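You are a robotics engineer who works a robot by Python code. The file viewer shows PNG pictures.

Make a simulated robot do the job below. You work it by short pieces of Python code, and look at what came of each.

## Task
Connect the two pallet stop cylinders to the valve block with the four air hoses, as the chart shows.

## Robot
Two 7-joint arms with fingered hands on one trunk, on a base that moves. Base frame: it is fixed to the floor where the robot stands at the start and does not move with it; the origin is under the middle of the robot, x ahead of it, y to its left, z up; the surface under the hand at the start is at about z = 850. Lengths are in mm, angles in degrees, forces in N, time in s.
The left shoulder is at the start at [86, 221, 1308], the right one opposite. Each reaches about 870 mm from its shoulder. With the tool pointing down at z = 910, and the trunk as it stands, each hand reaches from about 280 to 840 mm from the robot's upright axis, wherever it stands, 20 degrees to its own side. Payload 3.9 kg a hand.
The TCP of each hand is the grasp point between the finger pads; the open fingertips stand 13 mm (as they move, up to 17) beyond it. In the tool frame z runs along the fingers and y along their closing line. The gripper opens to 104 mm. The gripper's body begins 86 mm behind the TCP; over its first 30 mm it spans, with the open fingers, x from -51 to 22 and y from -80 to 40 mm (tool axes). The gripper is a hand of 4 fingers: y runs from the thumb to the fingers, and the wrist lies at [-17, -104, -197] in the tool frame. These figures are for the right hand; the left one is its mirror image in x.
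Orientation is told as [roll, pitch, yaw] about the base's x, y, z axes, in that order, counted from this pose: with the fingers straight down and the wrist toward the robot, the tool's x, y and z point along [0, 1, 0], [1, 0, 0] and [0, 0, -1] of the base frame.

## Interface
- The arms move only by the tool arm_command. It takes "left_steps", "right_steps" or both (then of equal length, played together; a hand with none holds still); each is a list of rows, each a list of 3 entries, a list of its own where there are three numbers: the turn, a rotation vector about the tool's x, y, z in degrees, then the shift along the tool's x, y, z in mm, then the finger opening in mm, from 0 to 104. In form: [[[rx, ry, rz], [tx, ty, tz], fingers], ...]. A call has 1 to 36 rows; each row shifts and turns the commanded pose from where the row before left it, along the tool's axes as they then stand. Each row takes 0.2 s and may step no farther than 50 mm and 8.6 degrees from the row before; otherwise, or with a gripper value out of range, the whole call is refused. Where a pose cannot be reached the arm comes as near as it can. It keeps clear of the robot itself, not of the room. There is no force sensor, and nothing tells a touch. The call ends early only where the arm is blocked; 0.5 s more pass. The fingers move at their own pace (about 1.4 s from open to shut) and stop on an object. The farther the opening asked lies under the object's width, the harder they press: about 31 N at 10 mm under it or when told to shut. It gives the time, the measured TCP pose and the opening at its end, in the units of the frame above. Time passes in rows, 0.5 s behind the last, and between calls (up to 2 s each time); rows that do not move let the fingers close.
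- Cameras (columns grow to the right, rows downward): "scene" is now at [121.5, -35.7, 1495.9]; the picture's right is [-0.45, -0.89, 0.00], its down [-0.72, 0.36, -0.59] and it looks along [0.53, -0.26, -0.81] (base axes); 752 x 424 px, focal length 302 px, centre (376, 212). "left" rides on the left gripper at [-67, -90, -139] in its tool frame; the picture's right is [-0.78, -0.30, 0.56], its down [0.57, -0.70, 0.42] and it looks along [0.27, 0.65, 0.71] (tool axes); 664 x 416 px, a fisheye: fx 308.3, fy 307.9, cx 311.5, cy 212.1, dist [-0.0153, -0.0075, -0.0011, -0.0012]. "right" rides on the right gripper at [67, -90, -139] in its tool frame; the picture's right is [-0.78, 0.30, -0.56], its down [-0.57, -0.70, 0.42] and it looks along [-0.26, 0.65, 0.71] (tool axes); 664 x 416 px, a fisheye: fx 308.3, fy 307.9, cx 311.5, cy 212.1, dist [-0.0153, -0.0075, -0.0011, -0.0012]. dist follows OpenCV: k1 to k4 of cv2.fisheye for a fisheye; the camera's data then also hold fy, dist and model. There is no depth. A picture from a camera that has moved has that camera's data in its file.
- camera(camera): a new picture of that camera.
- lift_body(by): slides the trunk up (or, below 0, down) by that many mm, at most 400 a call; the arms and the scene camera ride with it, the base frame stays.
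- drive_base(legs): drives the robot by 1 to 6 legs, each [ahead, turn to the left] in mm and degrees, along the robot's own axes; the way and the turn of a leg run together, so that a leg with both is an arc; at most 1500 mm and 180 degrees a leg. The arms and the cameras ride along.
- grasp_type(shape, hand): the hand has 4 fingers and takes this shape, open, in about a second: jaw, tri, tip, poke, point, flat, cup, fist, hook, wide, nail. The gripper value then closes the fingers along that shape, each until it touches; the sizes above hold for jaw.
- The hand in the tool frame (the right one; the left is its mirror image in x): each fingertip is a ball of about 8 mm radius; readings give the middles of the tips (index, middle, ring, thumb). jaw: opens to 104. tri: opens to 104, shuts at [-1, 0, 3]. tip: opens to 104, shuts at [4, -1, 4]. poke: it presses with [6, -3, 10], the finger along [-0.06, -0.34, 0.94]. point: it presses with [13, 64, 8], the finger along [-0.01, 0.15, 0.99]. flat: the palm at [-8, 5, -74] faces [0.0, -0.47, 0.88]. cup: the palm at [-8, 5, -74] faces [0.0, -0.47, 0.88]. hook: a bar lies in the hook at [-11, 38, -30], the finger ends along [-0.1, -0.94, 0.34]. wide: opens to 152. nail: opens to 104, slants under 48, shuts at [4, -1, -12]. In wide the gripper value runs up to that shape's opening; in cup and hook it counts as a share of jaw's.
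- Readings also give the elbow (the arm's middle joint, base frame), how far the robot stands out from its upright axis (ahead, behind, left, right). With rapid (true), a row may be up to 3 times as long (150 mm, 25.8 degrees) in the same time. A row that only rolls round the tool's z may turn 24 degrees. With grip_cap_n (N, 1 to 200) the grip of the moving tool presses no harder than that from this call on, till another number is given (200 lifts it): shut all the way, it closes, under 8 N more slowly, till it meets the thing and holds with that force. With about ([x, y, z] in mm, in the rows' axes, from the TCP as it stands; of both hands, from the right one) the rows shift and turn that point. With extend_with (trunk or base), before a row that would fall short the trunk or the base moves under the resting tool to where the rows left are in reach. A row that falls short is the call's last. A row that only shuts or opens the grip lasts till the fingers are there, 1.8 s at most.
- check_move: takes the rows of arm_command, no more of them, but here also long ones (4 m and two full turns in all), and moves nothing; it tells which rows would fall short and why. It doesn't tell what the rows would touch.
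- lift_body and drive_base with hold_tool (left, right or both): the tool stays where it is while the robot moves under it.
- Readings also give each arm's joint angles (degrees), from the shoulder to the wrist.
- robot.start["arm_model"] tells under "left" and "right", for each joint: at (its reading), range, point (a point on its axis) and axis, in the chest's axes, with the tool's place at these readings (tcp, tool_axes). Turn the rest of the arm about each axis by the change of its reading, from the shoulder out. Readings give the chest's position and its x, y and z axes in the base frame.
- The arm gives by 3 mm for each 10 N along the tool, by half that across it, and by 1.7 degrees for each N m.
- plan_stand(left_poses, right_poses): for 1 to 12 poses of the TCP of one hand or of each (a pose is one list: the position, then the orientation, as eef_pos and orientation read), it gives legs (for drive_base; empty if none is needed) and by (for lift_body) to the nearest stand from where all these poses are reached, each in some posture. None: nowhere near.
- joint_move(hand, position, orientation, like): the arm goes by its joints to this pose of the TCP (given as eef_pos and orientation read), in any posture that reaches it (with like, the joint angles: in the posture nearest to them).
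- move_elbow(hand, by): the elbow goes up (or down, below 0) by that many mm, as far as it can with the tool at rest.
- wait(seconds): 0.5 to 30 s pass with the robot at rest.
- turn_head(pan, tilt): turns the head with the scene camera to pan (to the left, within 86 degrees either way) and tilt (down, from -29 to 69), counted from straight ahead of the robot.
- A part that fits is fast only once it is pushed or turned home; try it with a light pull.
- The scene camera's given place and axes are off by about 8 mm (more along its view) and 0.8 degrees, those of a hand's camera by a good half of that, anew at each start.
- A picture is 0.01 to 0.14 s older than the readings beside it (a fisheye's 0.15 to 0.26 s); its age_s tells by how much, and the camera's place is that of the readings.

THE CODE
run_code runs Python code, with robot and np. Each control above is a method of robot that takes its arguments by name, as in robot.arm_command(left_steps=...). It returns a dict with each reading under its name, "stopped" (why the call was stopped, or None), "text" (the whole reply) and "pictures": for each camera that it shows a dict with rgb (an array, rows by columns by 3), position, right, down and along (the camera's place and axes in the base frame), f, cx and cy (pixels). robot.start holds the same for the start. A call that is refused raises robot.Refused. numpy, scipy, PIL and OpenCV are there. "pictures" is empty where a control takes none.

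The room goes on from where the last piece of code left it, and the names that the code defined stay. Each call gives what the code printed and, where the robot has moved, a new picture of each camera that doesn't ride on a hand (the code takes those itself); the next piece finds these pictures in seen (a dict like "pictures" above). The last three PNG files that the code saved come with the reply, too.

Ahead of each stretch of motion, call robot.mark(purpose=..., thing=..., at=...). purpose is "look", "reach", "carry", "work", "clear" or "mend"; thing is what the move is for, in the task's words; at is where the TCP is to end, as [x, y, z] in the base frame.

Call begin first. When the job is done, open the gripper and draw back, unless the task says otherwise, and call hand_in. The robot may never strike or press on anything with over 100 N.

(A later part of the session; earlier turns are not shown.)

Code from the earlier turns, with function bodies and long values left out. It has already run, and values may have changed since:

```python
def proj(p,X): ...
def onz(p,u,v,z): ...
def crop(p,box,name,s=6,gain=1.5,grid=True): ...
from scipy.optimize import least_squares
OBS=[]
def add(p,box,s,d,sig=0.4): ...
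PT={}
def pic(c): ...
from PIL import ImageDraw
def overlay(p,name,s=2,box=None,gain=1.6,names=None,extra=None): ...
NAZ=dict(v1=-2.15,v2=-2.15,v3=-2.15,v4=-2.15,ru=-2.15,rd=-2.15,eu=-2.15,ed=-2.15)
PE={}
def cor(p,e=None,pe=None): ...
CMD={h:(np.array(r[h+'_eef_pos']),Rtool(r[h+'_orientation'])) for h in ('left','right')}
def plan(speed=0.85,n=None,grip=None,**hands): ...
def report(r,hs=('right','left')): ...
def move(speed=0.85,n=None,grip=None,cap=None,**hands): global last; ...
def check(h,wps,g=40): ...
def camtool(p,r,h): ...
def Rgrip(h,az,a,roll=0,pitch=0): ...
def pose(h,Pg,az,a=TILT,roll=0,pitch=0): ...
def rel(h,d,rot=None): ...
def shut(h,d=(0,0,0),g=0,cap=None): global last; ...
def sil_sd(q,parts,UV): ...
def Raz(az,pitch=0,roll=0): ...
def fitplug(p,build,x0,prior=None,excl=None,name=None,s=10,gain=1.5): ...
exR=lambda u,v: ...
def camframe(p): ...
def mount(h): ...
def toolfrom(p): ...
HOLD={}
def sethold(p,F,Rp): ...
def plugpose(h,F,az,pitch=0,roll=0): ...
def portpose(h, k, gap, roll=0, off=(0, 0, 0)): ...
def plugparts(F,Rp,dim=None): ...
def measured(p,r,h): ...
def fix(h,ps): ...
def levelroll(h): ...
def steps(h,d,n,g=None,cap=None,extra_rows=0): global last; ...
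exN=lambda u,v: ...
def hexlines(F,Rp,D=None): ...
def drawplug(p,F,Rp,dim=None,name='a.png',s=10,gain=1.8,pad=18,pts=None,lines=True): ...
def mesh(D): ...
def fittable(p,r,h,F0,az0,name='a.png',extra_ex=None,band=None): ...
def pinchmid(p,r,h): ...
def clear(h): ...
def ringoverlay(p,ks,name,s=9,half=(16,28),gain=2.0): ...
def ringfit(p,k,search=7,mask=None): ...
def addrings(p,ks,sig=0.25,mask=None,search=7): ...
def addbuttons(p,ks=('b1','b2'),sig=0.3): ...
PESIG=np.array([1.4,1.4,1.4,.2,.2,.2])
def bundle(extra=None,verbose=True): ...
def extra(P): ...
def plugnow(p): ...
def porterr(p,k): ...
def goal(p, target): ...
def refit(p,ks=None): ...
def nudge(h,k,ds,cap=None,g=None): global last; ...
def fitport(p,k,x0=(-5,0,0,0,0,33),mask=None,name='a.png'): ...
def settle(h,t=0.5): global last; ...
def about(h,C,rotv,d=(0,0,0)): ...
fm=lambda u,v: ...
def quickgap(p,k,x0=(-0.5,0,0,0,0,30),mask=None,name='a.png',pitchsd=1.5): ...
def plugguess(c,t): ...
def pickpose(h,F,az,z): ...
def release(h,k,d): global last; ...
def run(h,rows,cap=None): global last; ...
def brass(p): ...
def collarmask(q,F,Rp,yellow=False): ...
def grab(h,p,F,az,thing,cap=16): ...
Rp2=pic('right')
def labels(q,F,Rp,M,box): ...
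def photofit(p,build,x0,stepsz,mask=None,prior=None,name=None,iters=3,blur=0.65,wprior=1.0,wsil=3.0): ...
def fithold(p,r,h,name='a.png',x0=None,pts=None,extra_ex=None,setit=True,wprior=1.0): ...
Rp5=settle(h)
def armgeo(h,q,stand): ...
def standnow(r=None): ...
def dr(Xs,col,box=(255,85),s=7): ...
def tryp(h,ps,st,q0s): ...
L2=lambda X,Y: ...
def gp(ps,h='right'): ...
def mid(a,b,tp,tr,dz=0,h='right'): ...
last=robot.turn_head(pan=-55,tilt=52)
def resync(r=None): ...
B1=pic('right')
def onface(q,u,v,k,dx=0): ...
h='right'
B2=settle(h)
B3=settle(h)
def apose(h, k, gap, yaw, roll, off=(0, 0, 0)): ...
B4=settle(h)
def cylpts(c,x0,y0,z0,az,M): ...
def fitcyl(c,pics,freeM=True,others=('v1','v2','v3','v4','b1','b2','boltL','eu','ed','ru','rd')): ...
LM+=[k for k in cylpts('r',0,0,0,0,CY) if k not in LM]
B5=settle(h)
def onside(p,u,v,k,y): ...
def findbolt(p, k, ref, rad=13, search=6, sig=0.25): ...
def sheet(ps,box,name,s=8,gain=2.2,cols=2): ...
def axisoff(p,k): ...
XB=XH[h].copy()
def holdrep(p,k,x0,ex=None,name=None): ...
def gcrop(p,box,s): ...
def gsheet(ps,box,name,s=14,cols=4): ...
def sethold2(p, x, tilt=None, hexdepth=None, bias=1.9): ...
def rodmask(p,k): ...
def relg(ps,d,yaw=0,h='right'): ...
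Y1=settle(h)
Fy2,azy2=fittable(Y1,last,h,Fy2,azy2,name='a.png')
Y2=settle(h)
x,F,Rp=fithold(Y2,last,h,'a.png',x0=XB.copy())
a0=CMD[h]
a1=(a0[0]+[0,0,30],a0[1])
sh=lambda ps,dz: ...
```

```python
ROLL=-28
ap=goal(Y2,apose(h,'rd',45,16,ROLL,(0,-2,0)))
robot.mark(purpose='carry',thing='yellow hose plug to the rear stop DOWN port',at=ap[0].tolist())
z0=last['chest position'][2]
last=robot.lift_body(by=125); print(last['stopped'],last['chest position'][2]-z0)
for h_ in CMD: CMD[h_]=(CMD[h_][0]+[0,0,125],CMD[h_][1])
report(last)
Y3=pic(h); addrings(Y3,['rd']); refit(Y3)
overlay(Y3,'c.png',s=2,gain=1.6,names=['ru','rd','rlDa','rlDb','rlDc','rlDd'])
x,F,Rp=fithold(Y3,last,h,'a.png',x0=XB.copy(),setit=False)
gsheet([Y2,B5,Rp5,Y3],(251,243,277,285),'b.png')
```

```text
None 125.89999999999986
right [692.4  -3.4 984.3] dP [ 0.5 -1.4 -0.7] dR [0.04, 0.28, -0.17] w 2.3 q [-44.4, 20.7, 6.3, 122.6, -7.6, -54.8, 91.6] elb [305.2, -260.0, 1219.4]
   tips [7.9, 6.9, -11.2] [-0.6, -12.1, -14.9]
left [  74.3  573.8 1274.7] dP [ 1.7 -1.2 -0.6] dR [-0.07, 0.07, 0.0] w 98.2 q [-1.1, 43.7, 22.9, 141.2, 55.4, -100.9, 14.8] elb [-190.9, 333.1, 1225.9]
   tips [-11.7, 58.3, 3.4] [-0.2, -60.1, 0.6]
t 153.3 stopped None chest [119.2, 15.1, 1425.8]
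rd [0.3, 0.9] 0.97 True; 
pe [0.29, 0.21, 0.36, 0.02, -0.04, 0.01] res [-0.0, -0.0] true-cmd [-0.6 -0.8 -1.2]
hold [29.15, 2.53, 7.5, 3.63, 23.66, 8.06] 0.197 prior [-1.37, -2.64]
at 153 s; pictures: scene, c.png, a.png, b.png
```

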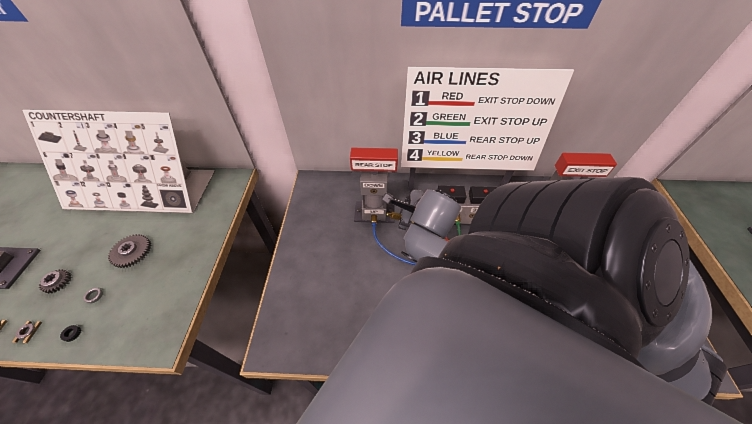

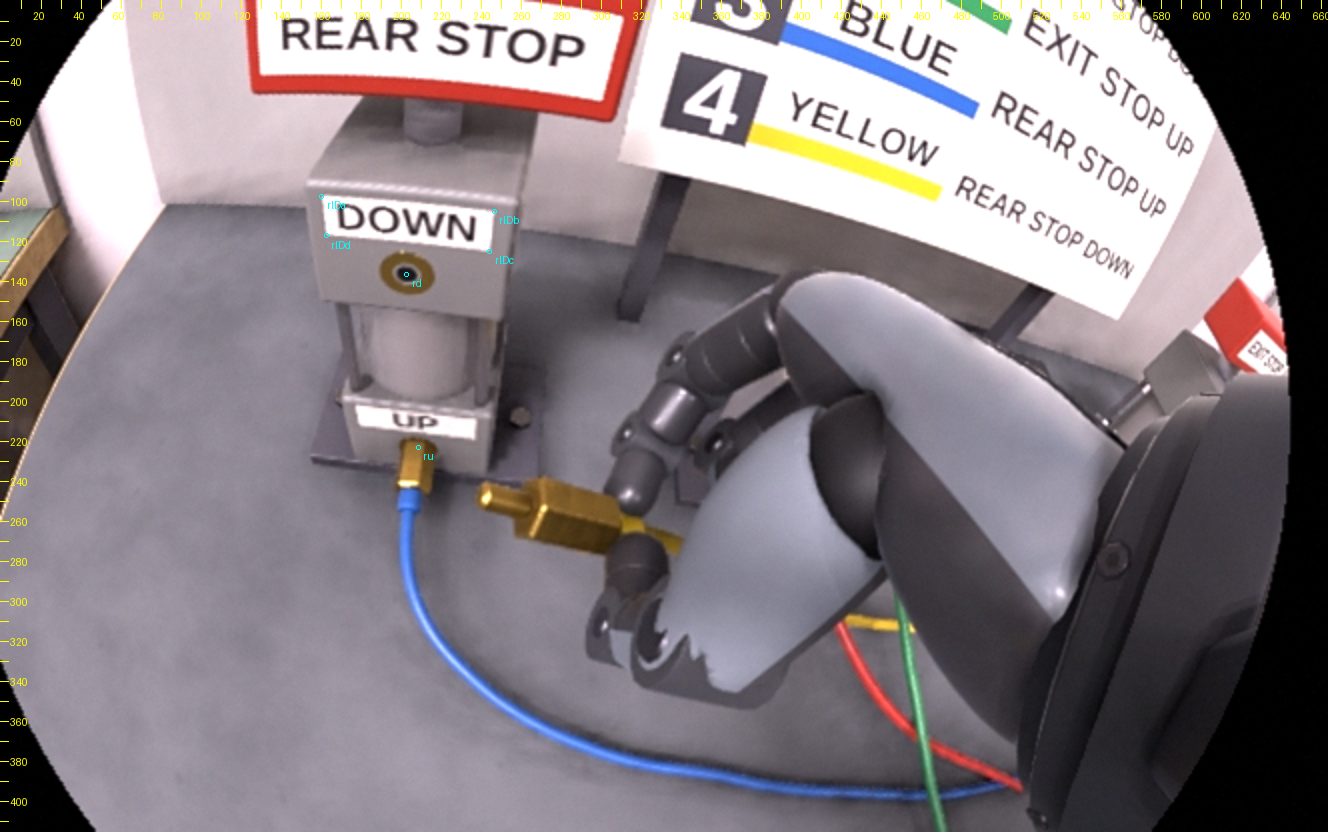

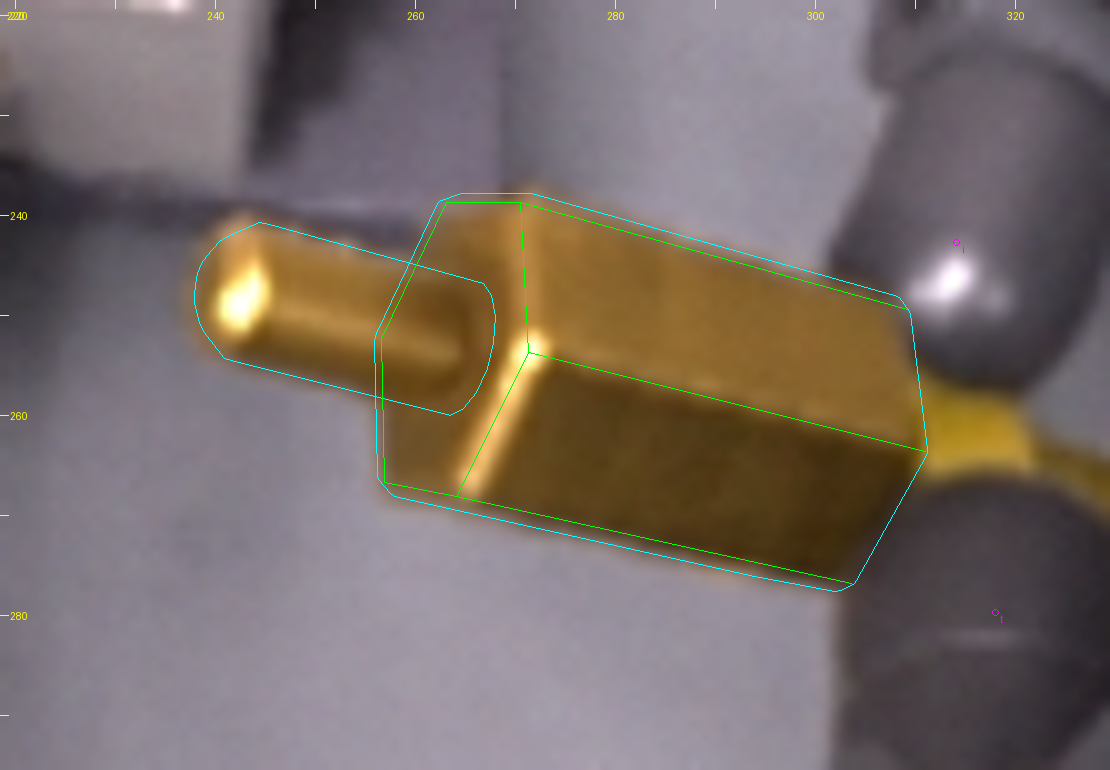

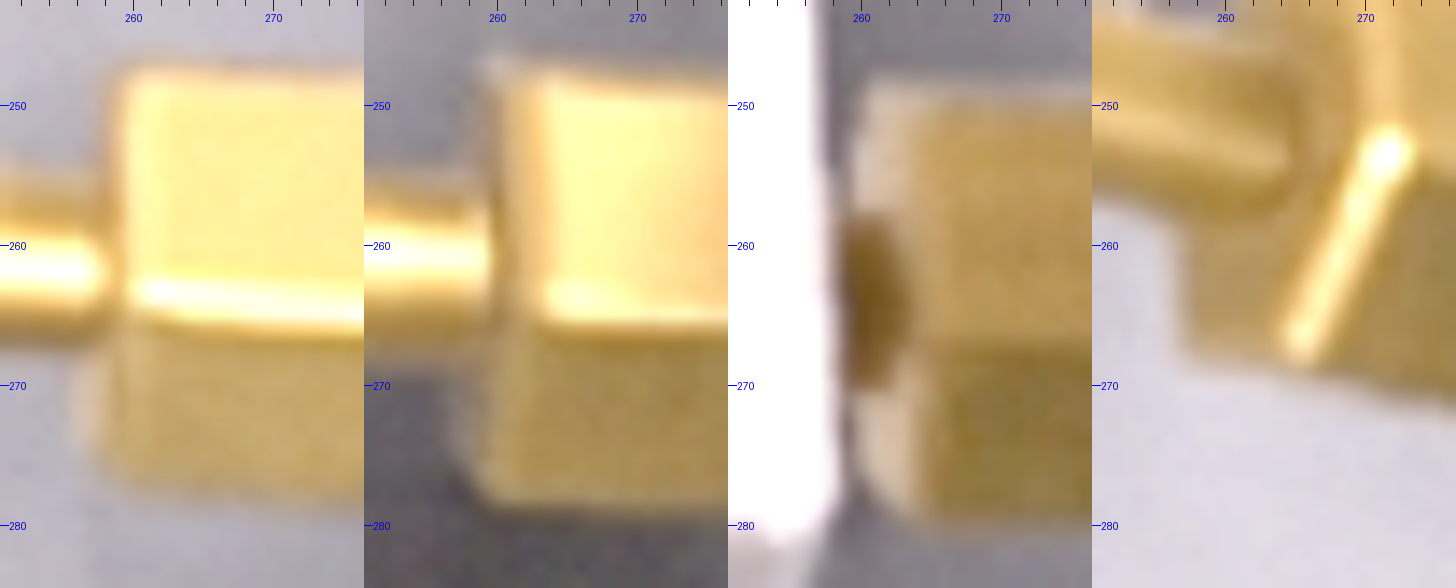

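```python
XY=x.copy()
def tpose(h,k,tipgap,tiltup,roll,yaw=0,off=(0,0,0)):
    # centre of the nipple's round end on the port's axis; plug nose-up by tiltup in the hand's plane
    Rn=Raz(NAZ[k]); Rp=Raz(NAZ[k]+yaw,0,roll)@Raz(0,tiltup,0)
    C=PT[k]+Rn@(np.array(off,float)+[-tipgap-3.1,0,0]); F=C-Rp[:,0]*10.2
    Ft,Rpt=HOLD[h]; R=Rp@Rpt.T; return (F-R@Ft,R)
def tiperr(p,k):
    F,Rp=plugnow(p); Rn=Raz(NAZ[k]); C=Rn.T@(F+Rp[:,0]*10.2-PT[k]); a=Rn.T@Rp[:,0]
    print('tip end',np.round(C+[3.1,0,0],2).tolist(),'collar',np.round(Rn.T@(F-Rp[:,0]*29-PT[k]),1).tolist(),'yaw %.1f pitch %.1f'%(np.degrees(np.arctan2(a[1],a[0])),np.degrees(np.arcsin(a[2])))); return C+[3.1,0,0]
sethold2(Y3,x,bias=1.9)
ap=goal(Y3,tpose(h,'rd',32,12,ROLL,16,(0,1,0))); pr=goal(Y3,tpose(h,'rd',3,11,ROLL)); m_=mid(CMD[h],ap,.6,.45,3)
for ps in (ap,pr): print('cam',Raz(-1.6).T@(ps[0]+ps[1]@[67,-90,-139]-PT['rd']),'pinch',Raz(-1.6).T@(gp(ps)-PT['rd']))
check(h,[m_,ap,pr],0)
```

```text
e [0.0, 0.39, 0.92] fit tilt 23.1 hexdepth 3.19 -> [29.35, 3.27, 9.25] yaw 3.6 pitch 23.7
cam [-37.3 120.   90.6] pinch [-72.6 -13.4  -2.6]
cam [ 26.6 114.9  90.2] pinch [-46.4  -2.9  -2. ]
every row is in reach
right fingertips at the last pose, as now bent (base frame): [[732.0, 60.0, 997.0], [712.0, 95.0, 1027.0], [695.0, 107.0, 1026.0], [731.0, 79.0, 989.0]]
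at 153 s; pictures: scene
```

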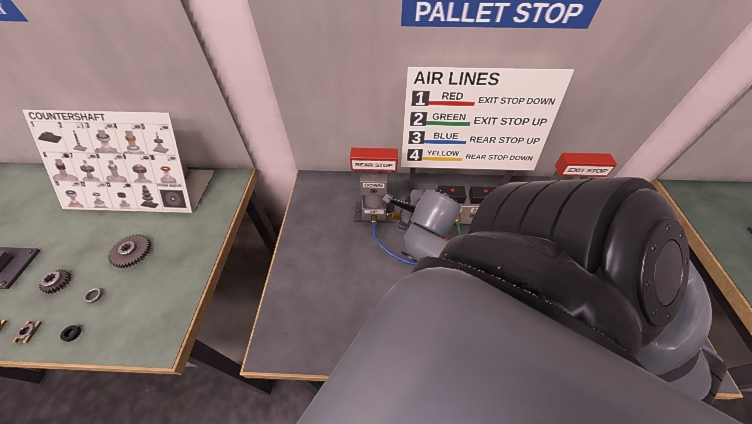

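```python
robot.mark(purpose='carry',thing='yellow hose plug to the rear stop DOWN port',at=ap[0].tolist())
move(right=[m_,ap],speed=0.6)
Y4=settle(h); addrings(Y4,['rd']); refit(Y4)
overlay(Y4,'c.png',s=2,gain=1.6,names=['ru','rd','rlDa','rlDb','rlDc','rlDd','rbL','rqFL','rqBL','rlUa','rlUd'])
x,F,Rp=fithold(Y4,last,h,'a.png',x0=XY.copy(),setit=False)
```

```text
right [703.9  51.6 981.4] dP [-0.2 -2.  -0.1] dR [-0.13, 0.17, 0.08] w 2.5 q [10.5, -2.4, 16.6, 70.2, -58.5, -115.9, 138.7] elb [384.8, 19.8, 1146.0]
   tips [7.8, 6.0, -11.6] [0.5, -13.1, -13.4]
t 158.1 stopped None chest [119.2, 15.4, 1426.2]
right [703.9  51.6 981.4] dP [-0.2 -2.  -0.1] dR [-0.13, 0.17, 0.08] w 2.5 q [10.5, -2.4, 16.6, 70.2, -58.5, -115.9, 138.7] elb [384.8, 19.8, 1146.0]
   tips [7.8, 6.0, -11.6] [0.5, -13.1, -13.4]
t 158.6 stopped None chest [119.2, 15.3, 1426.2]
   chest x-axis [0.56, 0.8285, -0.0001]
rd [1.96, 1.41] 0.96 True; 
pe [0.99, 0.02, 0.36, -0.01, -0.03, 0.04] res [-0.1, -0.0] true-cmd [-0.4 -1.6 -0.4]
hold [28.89, 2.37, 8.76, 4.08, 27.41, 5.91] 0.332 prior [-0.56, -2.96]
at 159 s; pictures: scene, c.png, a.png
```

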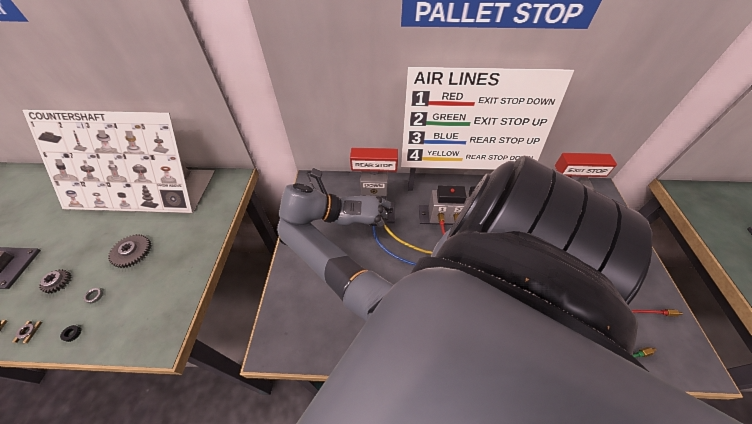

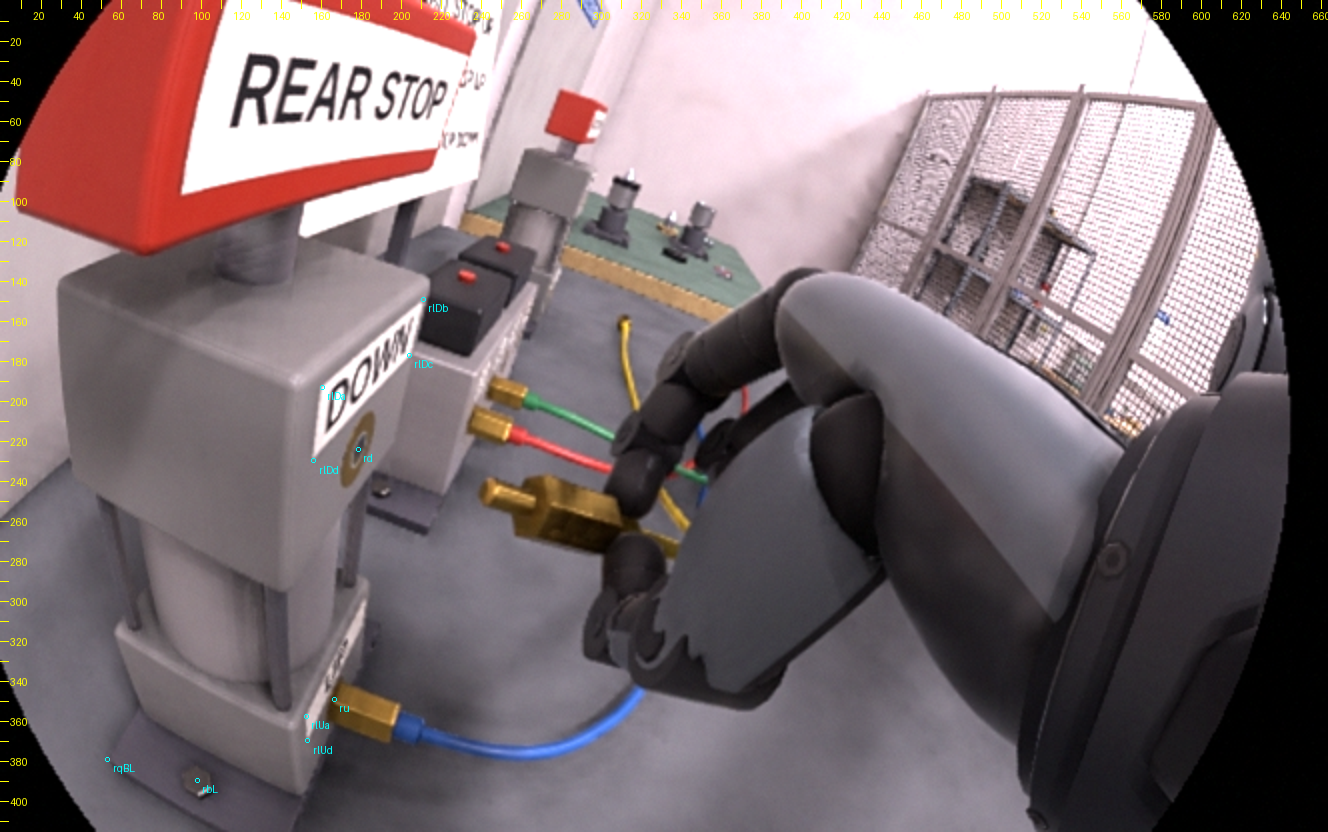

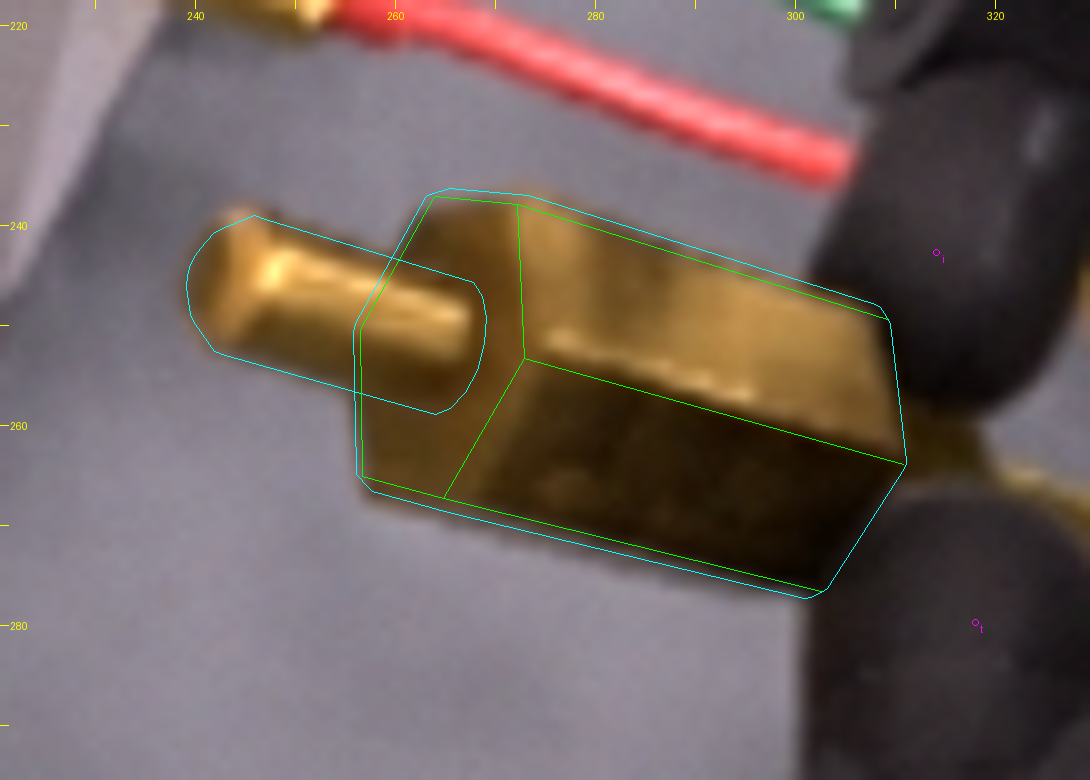

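```python
crop(Y4,(140,135,225,255),'a.png',s=9,gain=1.5)
crop(Y3,(150,85,270,165),'b.png',s=10,gain=1.5)
crop(Y4,(0,85,170,310),'c.png',s=5,gain=1.8)
```

```text
at 159 s; pictures: a.png, b.png, c.png
```

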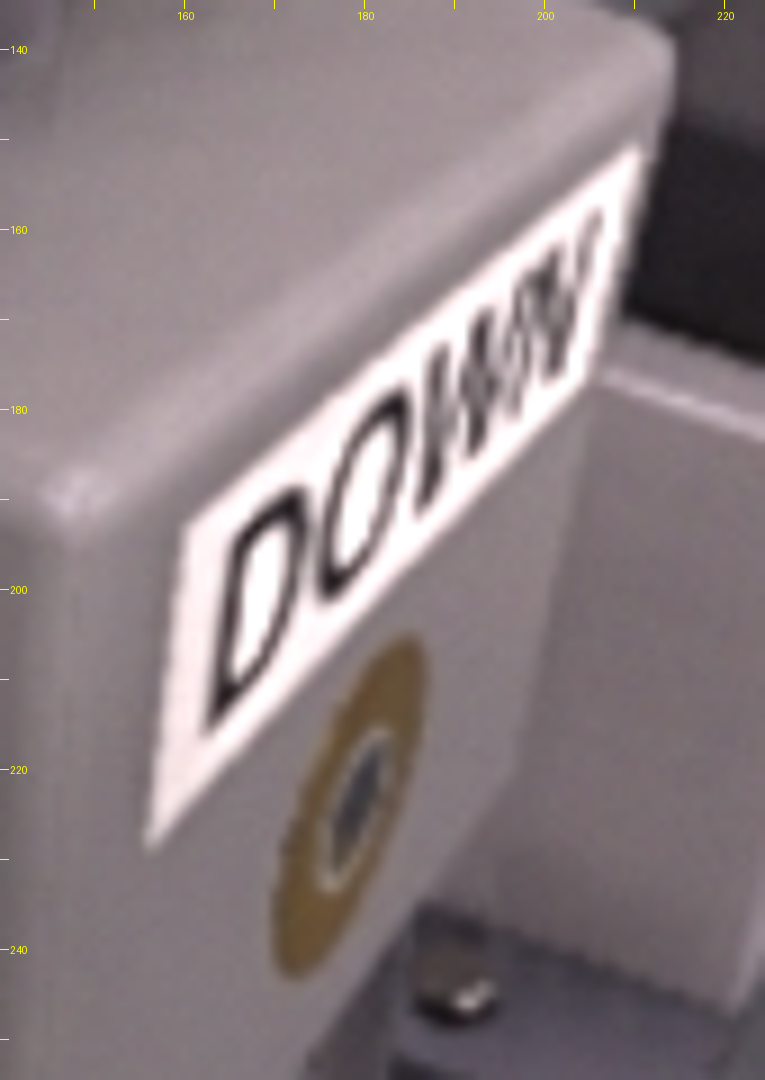

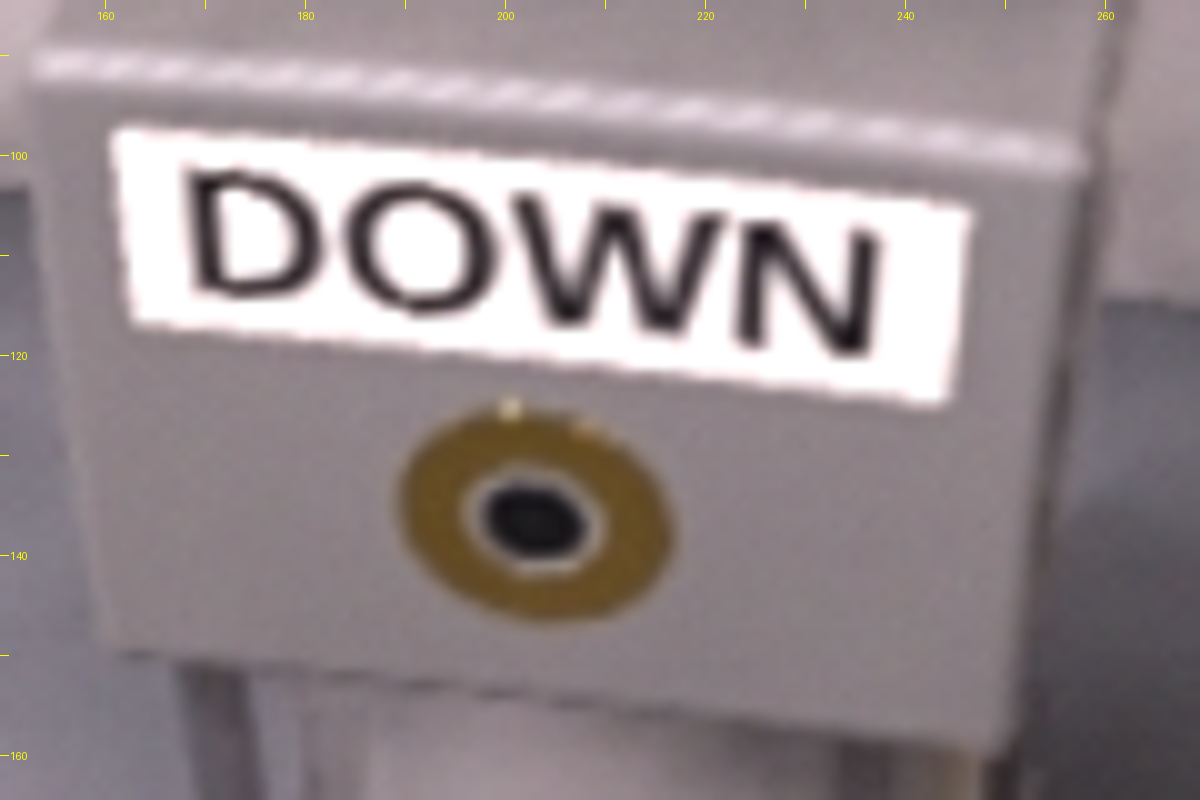

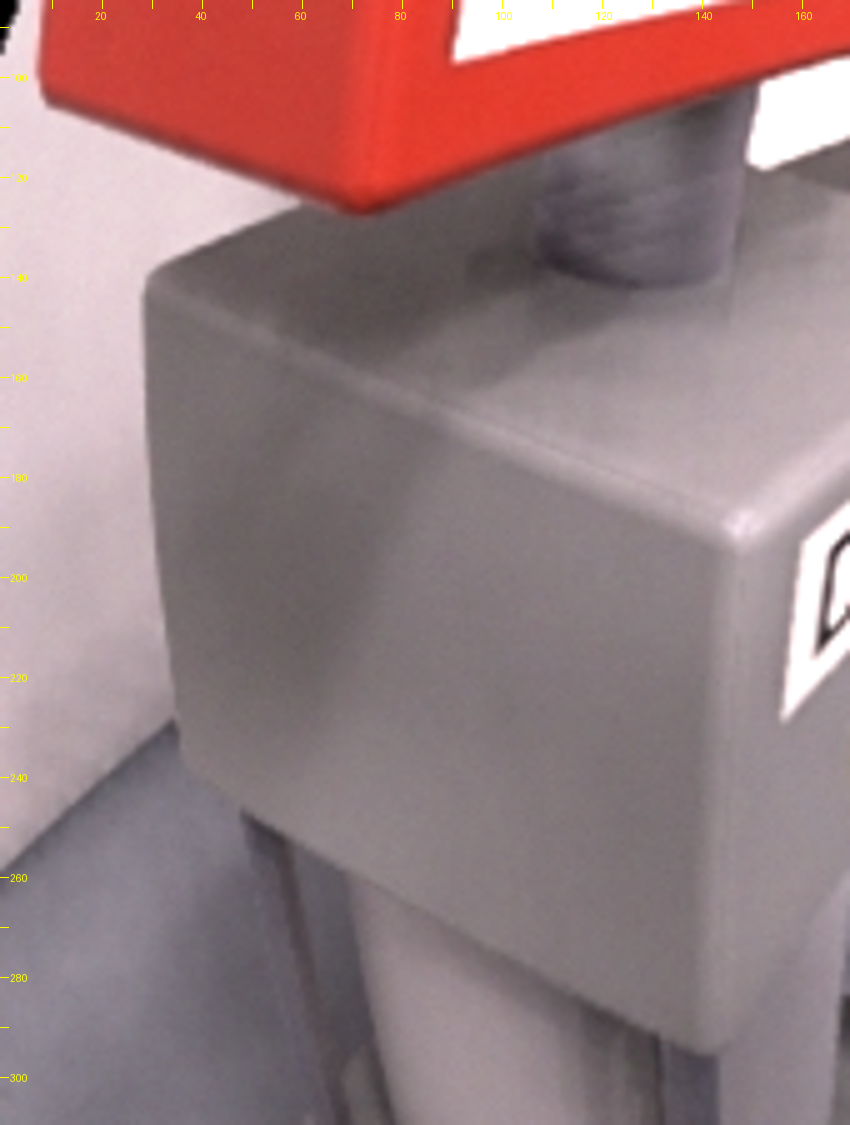

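```python
add(Y4,(140,135),9,dict(rlDa=(186,526),rlDb=(640,143),rlDc=(587,383),rlDd=(146,853)),0.4)
add(Y3,(150,85),10,dict(rlDa=(110,128),rlDb=(973,208),rlDc=(949,407),rlDd=(133,322)),0.3)
findbolt(Y4,'rbL',B4,rad=9,search=5,sig=0.6); addbuttons(Y4,sig=.6)
fitcyl('r',[B1,B2,B3,B4,Y1,Y3,Y4])
from scipy.ndimage import map_coordinates
def edgepts(p,k,L,search=5):
    # L: dict(o=point,d=axis index,t=(from,to),r=radius,n=outward side) in the port's frame
    q=cor(p); Rn=Raz(NAZ[k]); C=Rn.T@(q['position']-PT[k]); d=np.eye(3)[L['d']]; img=np.sqrt(p['rgb'].astype(float))*14; out=[]
    for t in np.linspace(*L['t'],L.get('N',10)):
        X=np.array(L['o'],float); X[L['d']]=t; w=np.cross(d,X-C); w/=np.linalg.norm(w); w*=np.sign(w@L['n']); X=X+w*L['r']
        f=lambda X:proj(q,PT[k]+Rn@X); uv=f(X); tt=f(X+d*.5)-uv; tt/=np.linalg.norm(tt); nn=np.array([-tt[1],tt[0]]); nn*=np.sign(nn@(f(X+w*.5)-uv))
        if not(8<uv[0]<656 and 8<uv[1]<408) or np.hypot(*(uv-[q['cx'],q['cy']]))>325: continue
        s=np.arange(-search,search+.01,.25); pr=0
        for a in (-2,-1,0,1,2):
            Q=uv+np.outer(s,nn)+a*tt; pr=pr+np.stack([map_coordinates(img[...,c],[Q[:,1],Q[:,0]],order=1) for c in range(3)],1)/5
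        g=np.linalg.norm(np.gradient(pr,axis=0),axis=1); g=np.convolve(g,[1,2,3,4,3,2,1],'same')/16; i=g[3:-3].argmax()+3
        if g[i]<0.6: continue
        m=slice(max(i-4,0),i+5); ww=np.maximum(g[m]-.5*g[i],0); si=(s[m]*ww).sum()/ww.sum(); out.append(uv+si*nn)
    return np.array(out).reshape(-1,2)
def raydir(q,uv):
    q2=dict(q); pts=[]
    for u,v in uv:
        a=onz(q,u,v,q['position'][2]-100)-q['position']; a/=np.linalg.norm(a)
        if a@q['along']<0: a=-a
        pts.append(a)
    return np.array(pts)
def lineres(q,k,L,uv):
    # pixels by which the seen edge lies outside of the model's
    Rn=Raz(NAZ[k]); C=Rn.T@(q['position']-PT[k]); d=np.eye(3)[L['d']]; A=raydir(q,uv)@Rn; o=np.array(L['o'],float)
    w=np.cross(A,d); w/=np.linalg.norm(w,axis=1)[:,None]; w*=np.sign(w@L['n'])[:,None]
    dist=(w@(C-o))-L['r']; D=np.linalg.norm(np.cross(o-C,d))/np.linalg.norm(np.cross(A,d),axis=1); return dist*q['f']/D
def showedges(p,k,Ls,name,search=5,box=(0,0,332,416)):
    im=crop(p,box,None,3,1.7); d=ImageDraw.Draw(im); E={}
    for nm,L in Ls.items():
        uv=edgepts(p,k,L,search); E[nm]=uv
        if len(uv): print(nm,np.round(lineres(cor(p),k,L,uv),1).tolist())
        for u,v in uv: x_,y_=(u-box[0]+.5)*3,(v-box[1]+.5)*3; d.ellipse([x_-2,y_-2,x_+2,y_+2],outline=(0,255,255))
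    im.save(name); return E
for X_,Y_ in [(60,108),(340,208)]: print(onside(Y4,X_/5-.5,85+Y_/5-.5,'rd',59))
for X_,Y_ in [(250,812),(680,1048)]: print(onside(Y4,X_/5-.5,85+Y_/5-.5,'rd',36.5))
for X_,Y_ in [(146,350),(172,690)]: print(onside(Y4,X_/5-.5,85+Y_/5-.5,'rd',36.5))
```

```text
rbL [-0.15, 0.65] 0.81
b1 [-0.03, 0.19]; b2 [0.03, 0.02]; 
pe [1.49, 1.28, -0.24, -0.06, -0.01, 0.02] {'ru': [-0.0, -0.0], 'rd': [-0.0, 0.0], 'v4': [-0.5, 0.3], 'ed': [-0.5, 0.3], 'b1': [0.2, -0.3], 'b2': [0.0, 0.1], 'rbL': [0.1, 0.3], 'rbR': [0.5, 0.0], 'rlUa': [0.2, -0.0], 'rlUb': [0.2, 0.2], 'rlUc': [-0.3, -0.1], 'rlUd': [0.2, 0.1], 'rqFL': [-0.5, -0.1], 'rqFR': [-0.2, -1.0], 'rlDd': [-0.1, -0.2], 'rlDc': [-0.3, -0.1]}
pe [1.32, 0.79, -0.53, -0.2, 0.0, 0.06] {'ru': [-0.1, 0.0], 'b1': [0.0, -0.2], 'b2': [-0.2, -0.2], 'rbL': [0.1, -0.1], 'rbR': [0.5, 0.3], 'rlUa': [0.0, 0.2], 'rlUb': [-0.1, 0.2], 'rlUc': [-0.2, -0.2], 'rlUd': [0.1, -0.2], 'rqFL': [-0.1, 0.5], 'rqFR': [-0.1, -0.9]}
pe [0.24, 1.57, -0.81, -0.05, 0.0, 0.09] {'ru': [-0.1, -0.0], 'v3': [-0.2, 0.0], 'v4': [-0.0, -0.0], 'b1': [0.3, -0.5], 'b2': [0.2, -0.2], 'rbL': [0.2, -0.0], 'rbR': [-0.1, -0.1], 'rlUa': [0.1, -0.0], 'rlUb': [0.2, 0.1], 'rlUc': [-0.5, 0.1], 'rlUd': [0.2, -0.1], 'rqFL': [-0.3, 0.1], 'rqFR': [0.3, 0.2]}
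pe [0.19, 0.6, -0.1, -0.17, -0.1, 0.04] {'ru': [0.1, -0.0], 'rd': [0.0, 0.0], 'rbL': [-0.0, -0.2], 'rqFL': [0.2, -0.3], 'rqBL': [-0.3, 0.4], 'rlUa': [0.0, 0.4], 'rlUb': [0.1, -0.7], 'rlUc': [-0.2, -0.3], 'rlUd': [-0.2, 0.9], 'rqFR': [-0.1, 0.6]}
pe [0.9, -0.46, 0.98, -0.04, 0.01, 0.18] {'v3': [-0.7, 0.3], 'v4': [-0.1, -0.1], 'b1': [0.2, -0.5], 'b2': [0.1, -0.1], 'rbR': [0.2, 0.3], 'rlUa': [-0.2, 0.1], 'rlUb': [0.3, -0.0], 'rlUc': [0.0, -0.5], 'rlUd': [0.1, 0.1], 'rqFL': [-0.3, -0.0], 'rqFR': [-0.9, 0.1]}
pe [0.37, 0.57, 0.01, -0.1, -0.03, 0.11] {'rd': [0.0, -0.1], 'rlDa': [0.0, -0.0], 'rlDb': [-0.1, -0.1], 'rlDc': [0.1, -0.0], 'rlDd': [-0.0, 0.3]}
pe [0.39, 0.06, -0.09, -0.12, -0.11, 0.13] {'rd': [-0.1, 0.0], 'rlDa': [0.1, 0.1], 'rlDb': [0.3, -0.9], 'rlDc': [-0.6, 0.1], 'rlDd': [0.2, 0.2], 'rbL': [0.0, -0.5], 'b1': [0.0, 0.0], 'b2': [0.0, 0.3]}
[777.29, 72.04, 881.29, -1.71] [0.45, 0.39, 0.34, 0.1] {'dz': 114.2, 'xl': -0.3, 'wl': 28.4, 'la': 31.3, 'lb': 14.7, 'xb': 38.4, 'yb': 50.0, 'zb': -17.8, 'xq': 0.1, 'wq': 61.8, 'zq': -22.2, 'xq2': 76.2}
[51.7 59.  59.1]
[19.6 59.  59.2]
[ 58.7  36.5 -17. ]
[  4.5  36.5 -18. ]
[68.8 36.5 29.1]
[69.4 36.5 -6.9]
at 159 s; pictures: none, as the robot has not moved
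```

```python
def mklines(sg):
    return dict(E1=dict(o=[0,sg*57,61.3],d=0,t=(25,47),r=2.5,n=np.array([0,sg*.4,-1.])),
            E2=dict(o=[0,sg*34.5,-15.5],d=0,t=(5,64),r=2.5,n=np.array([0,sg*.8,-.6]),N=14),
            E3=dict(o=[68,sg*34,0],d=2,t=(-8,28),r=2.5,n=np.array([1.,sg*.6,0])),
            E4=dict(o=[2.8,sg*34,0],d=2,t=(-12,28),r=2.5,n=np.array([-1.,sg*.1,0])))
LN=mklines(1)
E=showedges(Y4,'rd',{k:LN[k] for k in('E1','E2','E3')},'a.png')
for nm in E: 
    L=LN[nm]; f=lambda dr:np.median(lineres(cor(Y4),'rd',dict(L,r=L['r']+dr),E[nm])); dr=f(0)/(f(0)-f(1)); L['r']+=dr; print(nm,round(dr,2))
x,F,Rp=fithold(Y4,last,h,None,x0=x.copy(),setit=False); XY=x.copy()
sethold2(Y4,x,bias=1.9); tiperr(Y4,'rd')
pr=goal(Y4,tpose(h,'rd',3.5,13,ROLL)); m_=mid(CMD[h],pr,.6,.65)
Rn=Raz(NAZ['rd'])
for nm,X in dict(cam=[67,-90,-139],IP=[11,-44,-30],MP=[14,-49,-56],wrist=[-17,-104,-197]).items(): print(nm,Rn.T@(pr[0]+pr[1]@X-PT['rd']))
check(h,[m_,pr,(pr[0]+Rn@[8,0,0],pr[1])],0)
```

```text
E1 [1.5, 1.5, 1.4, 1.5, 1.4, 1.3, 1.3, 1.2, 1.2, 1.2]
E2 [1.0, 0.8, 0.6, 0.4, -0.3, -0.3, -0.6, -0.5, -0.6, 0.3, 0.2, 0.4, 0.1, -1.0]
E3 [0.3, 0.3, 0.2, 0.4, 0.5, 0.3, 0.4, 0.5, 0.4, 0.3]
E1 0.45
E2 0.09
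E3 0.18
hold [28.89, 2.37, 8.76, 4.08, 27.41, 5.91] 0.332 prior [-0.56, -2.96]
e [0.0, 0.39, 0.92] fit tilt 26.6 hexdepth 3.60 -> [29.09, 3.11, 10.5] yaw 4.1 pitch 27.4
tip end [-32.06, 0.67, 2.07] collar [-70.0, -14.9, -7.0] yaw 24.2 pitch 13.4
cam [ 30.4 113.8  87.9]
IP [-26.1  39.2  -3.6]
MP [-24.4  55.1  17.7]
wrist [-47.5 178.  108.3]
every row is in reach
right fingertips at the last pose, as now bent (base frame): [[739.0, 62.0, 995.0], [720.0, 97.0, 1026.0], [704.0, 109.0, 1026.0], [739.0, 81.0, 987.0]]
at 159 s; pictures: scene, a.png
```

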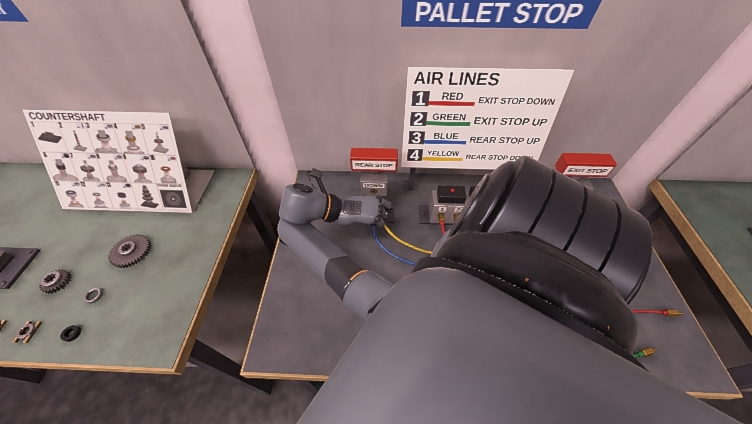

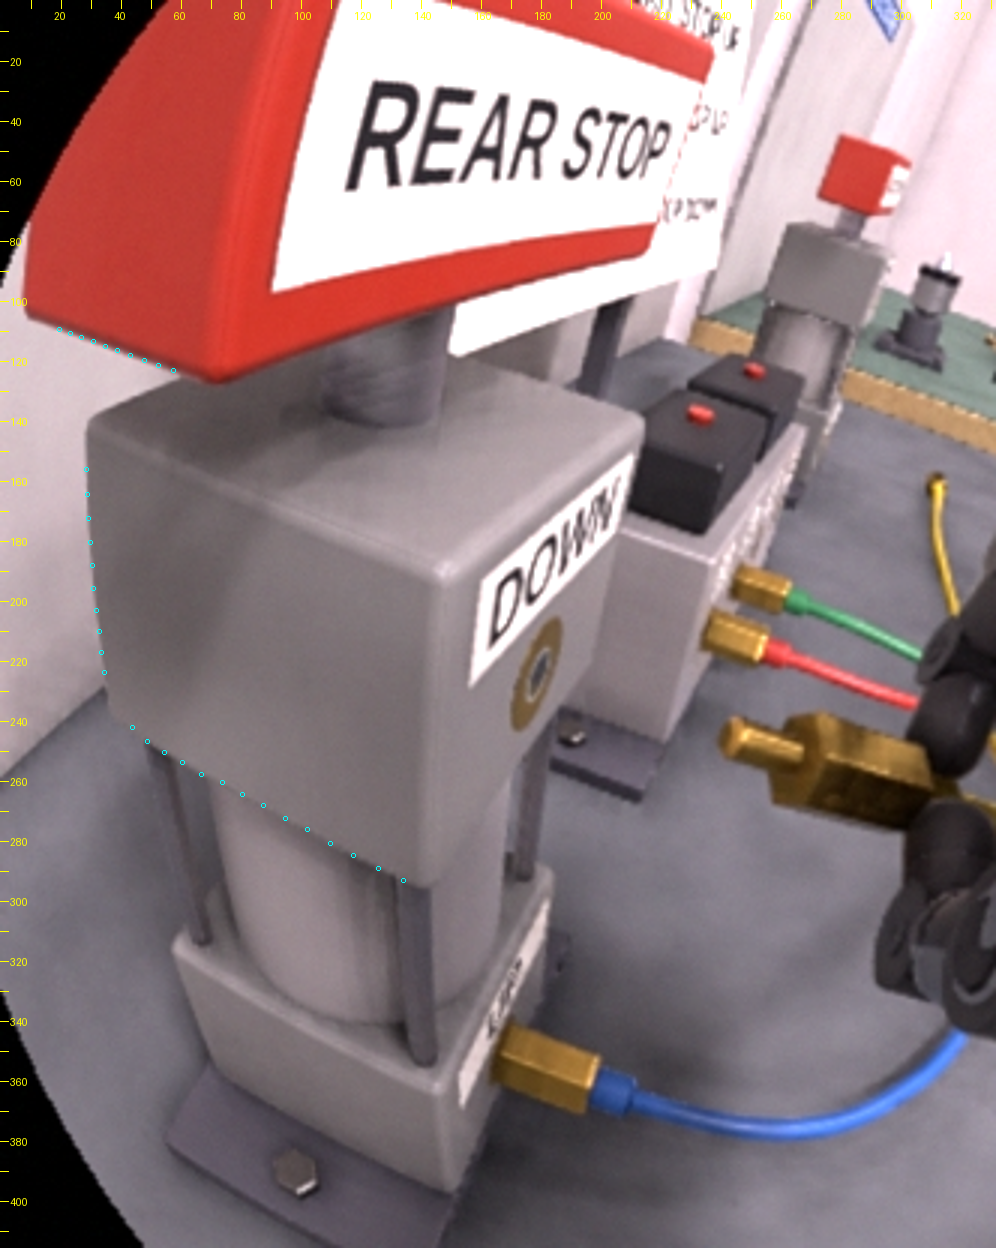

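```python
def refit2(p,k,Ls,search=6,name='c.png',sig=0.45):
    ob=[o for o in OBS if o[0] is p and o[1] in LM]
    X=np.array([PT[o[1]] for o in ob]).reshape(-1,3); uv=np.array([o[2:4] for o in ob]).reshape(-1,2); s=np.array([o[4] for o in ob]).reshape(-1,1)
    for it in range(2):
        E={nm:edgepts(p,k,L,search if it==0 else 3) for nm,L in Ls.items()}; E={n_:e for n_,e in E.items() if len(e)>2}
        def f(pe):
            q=cor(p,None,pe); r=[lineres(q,k,Ls[n_],e)/sig*np.sqrt(3/len(e)) for n_,e in E.items()]
            if len(ob): r.append(((proj(q,X)-uv)/s).ravel())
            return np.concatenate(r+[pe/PESIG])
        sol=least_squares(f,PE.get(id(p),np.zeros(6)),loss='soft_l1',f_scale=1); PE[id(p)]=sol.x
    print('pe',np.round(sol.x,2).tolist(),'true-cmd',toolfrom(p)[0]-CMD[p['cam']][0],'lm',np.round(sol.fun[len(sol.fun)-6-2*len(ob):-6],1).tolist())
    if name: showedges(p,k,Ls,name,3,box=(0,0,400,416) if p['cam']=='right' else (230,0,630,416))
robot.mark(purpose='carry',thing='yellow hose plug to the rear stop DOWN port',at=pr[0].tolist())
move(right=[m_,pr],n=7)
Y5=settle(h); findbolt(Y5,'rbL',Y4,rad=9,search=6,sig=0.5); refit2(Y5,'rd',LN)
x=holdrep(Y5,'rd',XY,None,'a.png'); sethold2(Y5,x,bias=1.9); tiperr(Y5,'rd')
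```

```text
right [727.6  64.6 980.9] dP [ 0.4 -0.5  0. ] dR [-0.05, 0.03, 0.27] w 2.5 q [33.7, -2.6, 48.8, 47.0, -72.0, -115.3, 147.2] elb [438.6, 107.0, 1194.4]
   tips [7.8, 6.0, -11.6] [-0.9, -12.7, -12.6]
t 160.5 stopped None chest [119.4, 15.4, 1425.8]
right [727.6  64.5 981. ] dP [ 0.4 -0.6  0.1] dR [0.04, -0.02, 0.27] w 2.5 q [33.7, -2.6, 48.7, 47.1, -72.0, -115.2, 147.2] elb [438.6, 107.0, 1194.4]
   tips [7.8, 6.0, -11.6] [-0.9, -12.7, -12.6]
t 161.0 stopped None chest [119.3, 15.4, 1425.8]
   chest x-axis [0.5599, 0.8285, -0.0002]
rbL [0.66, -3.7] 0.43
pe [-1.32, -0.11, -0.0, -0.02, -0.01, 0.05] true-cmd [-1.7 -1.3 -0.9] lm [-4.8, 7.4]
E1 [0.7, 0.3, 0.3, -0.0, -0.2, -0.4, -0.3, -0.3, -0.3, -0.2]
E2 [0.0, 1.1, 0.6, 0.5, 0.8, 0.2, 0.7, -0.2, -0.9, 0.3, -0.1, 0.3]
E3 [0.3, 0.2, 0.3, 0.1, -0.1, -0.3, -0.3, -0.6, -0.2, 0.3]
E4 [-0.0, -0.3, 0.1, -0.1, -0.5, -0.4, -0.0, -0.3, 1.1, -0.2]
hold [26.65, 4.85, 12.0, 11.91, 38.13, 1.44] 0.491 prior [0.57, -3.49]
   front [-19.49, 2.03, -1.3] tip [-7.43, 5.81, 2.82] collar [-45.8, -6.23, -10.28] yaw 17.4 pitch 18.1 | axis ([-1.32, 0.46, 5.05], 'yaw 4.1 pitch 14.2')
e [0.0, 0.39, 0.92] fit tilt 39.2 hexdepth 5.36 -> [26.86, 5.59, 13.75] yaw 11.9 pitch 38.1
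tip end [-6.46, 6.33, 2.97] collar [-45.1, -4.8, -9.2] yaw 17.4 pitch 18.1
at 161 s; pictures: scene, c.png, a.png
```

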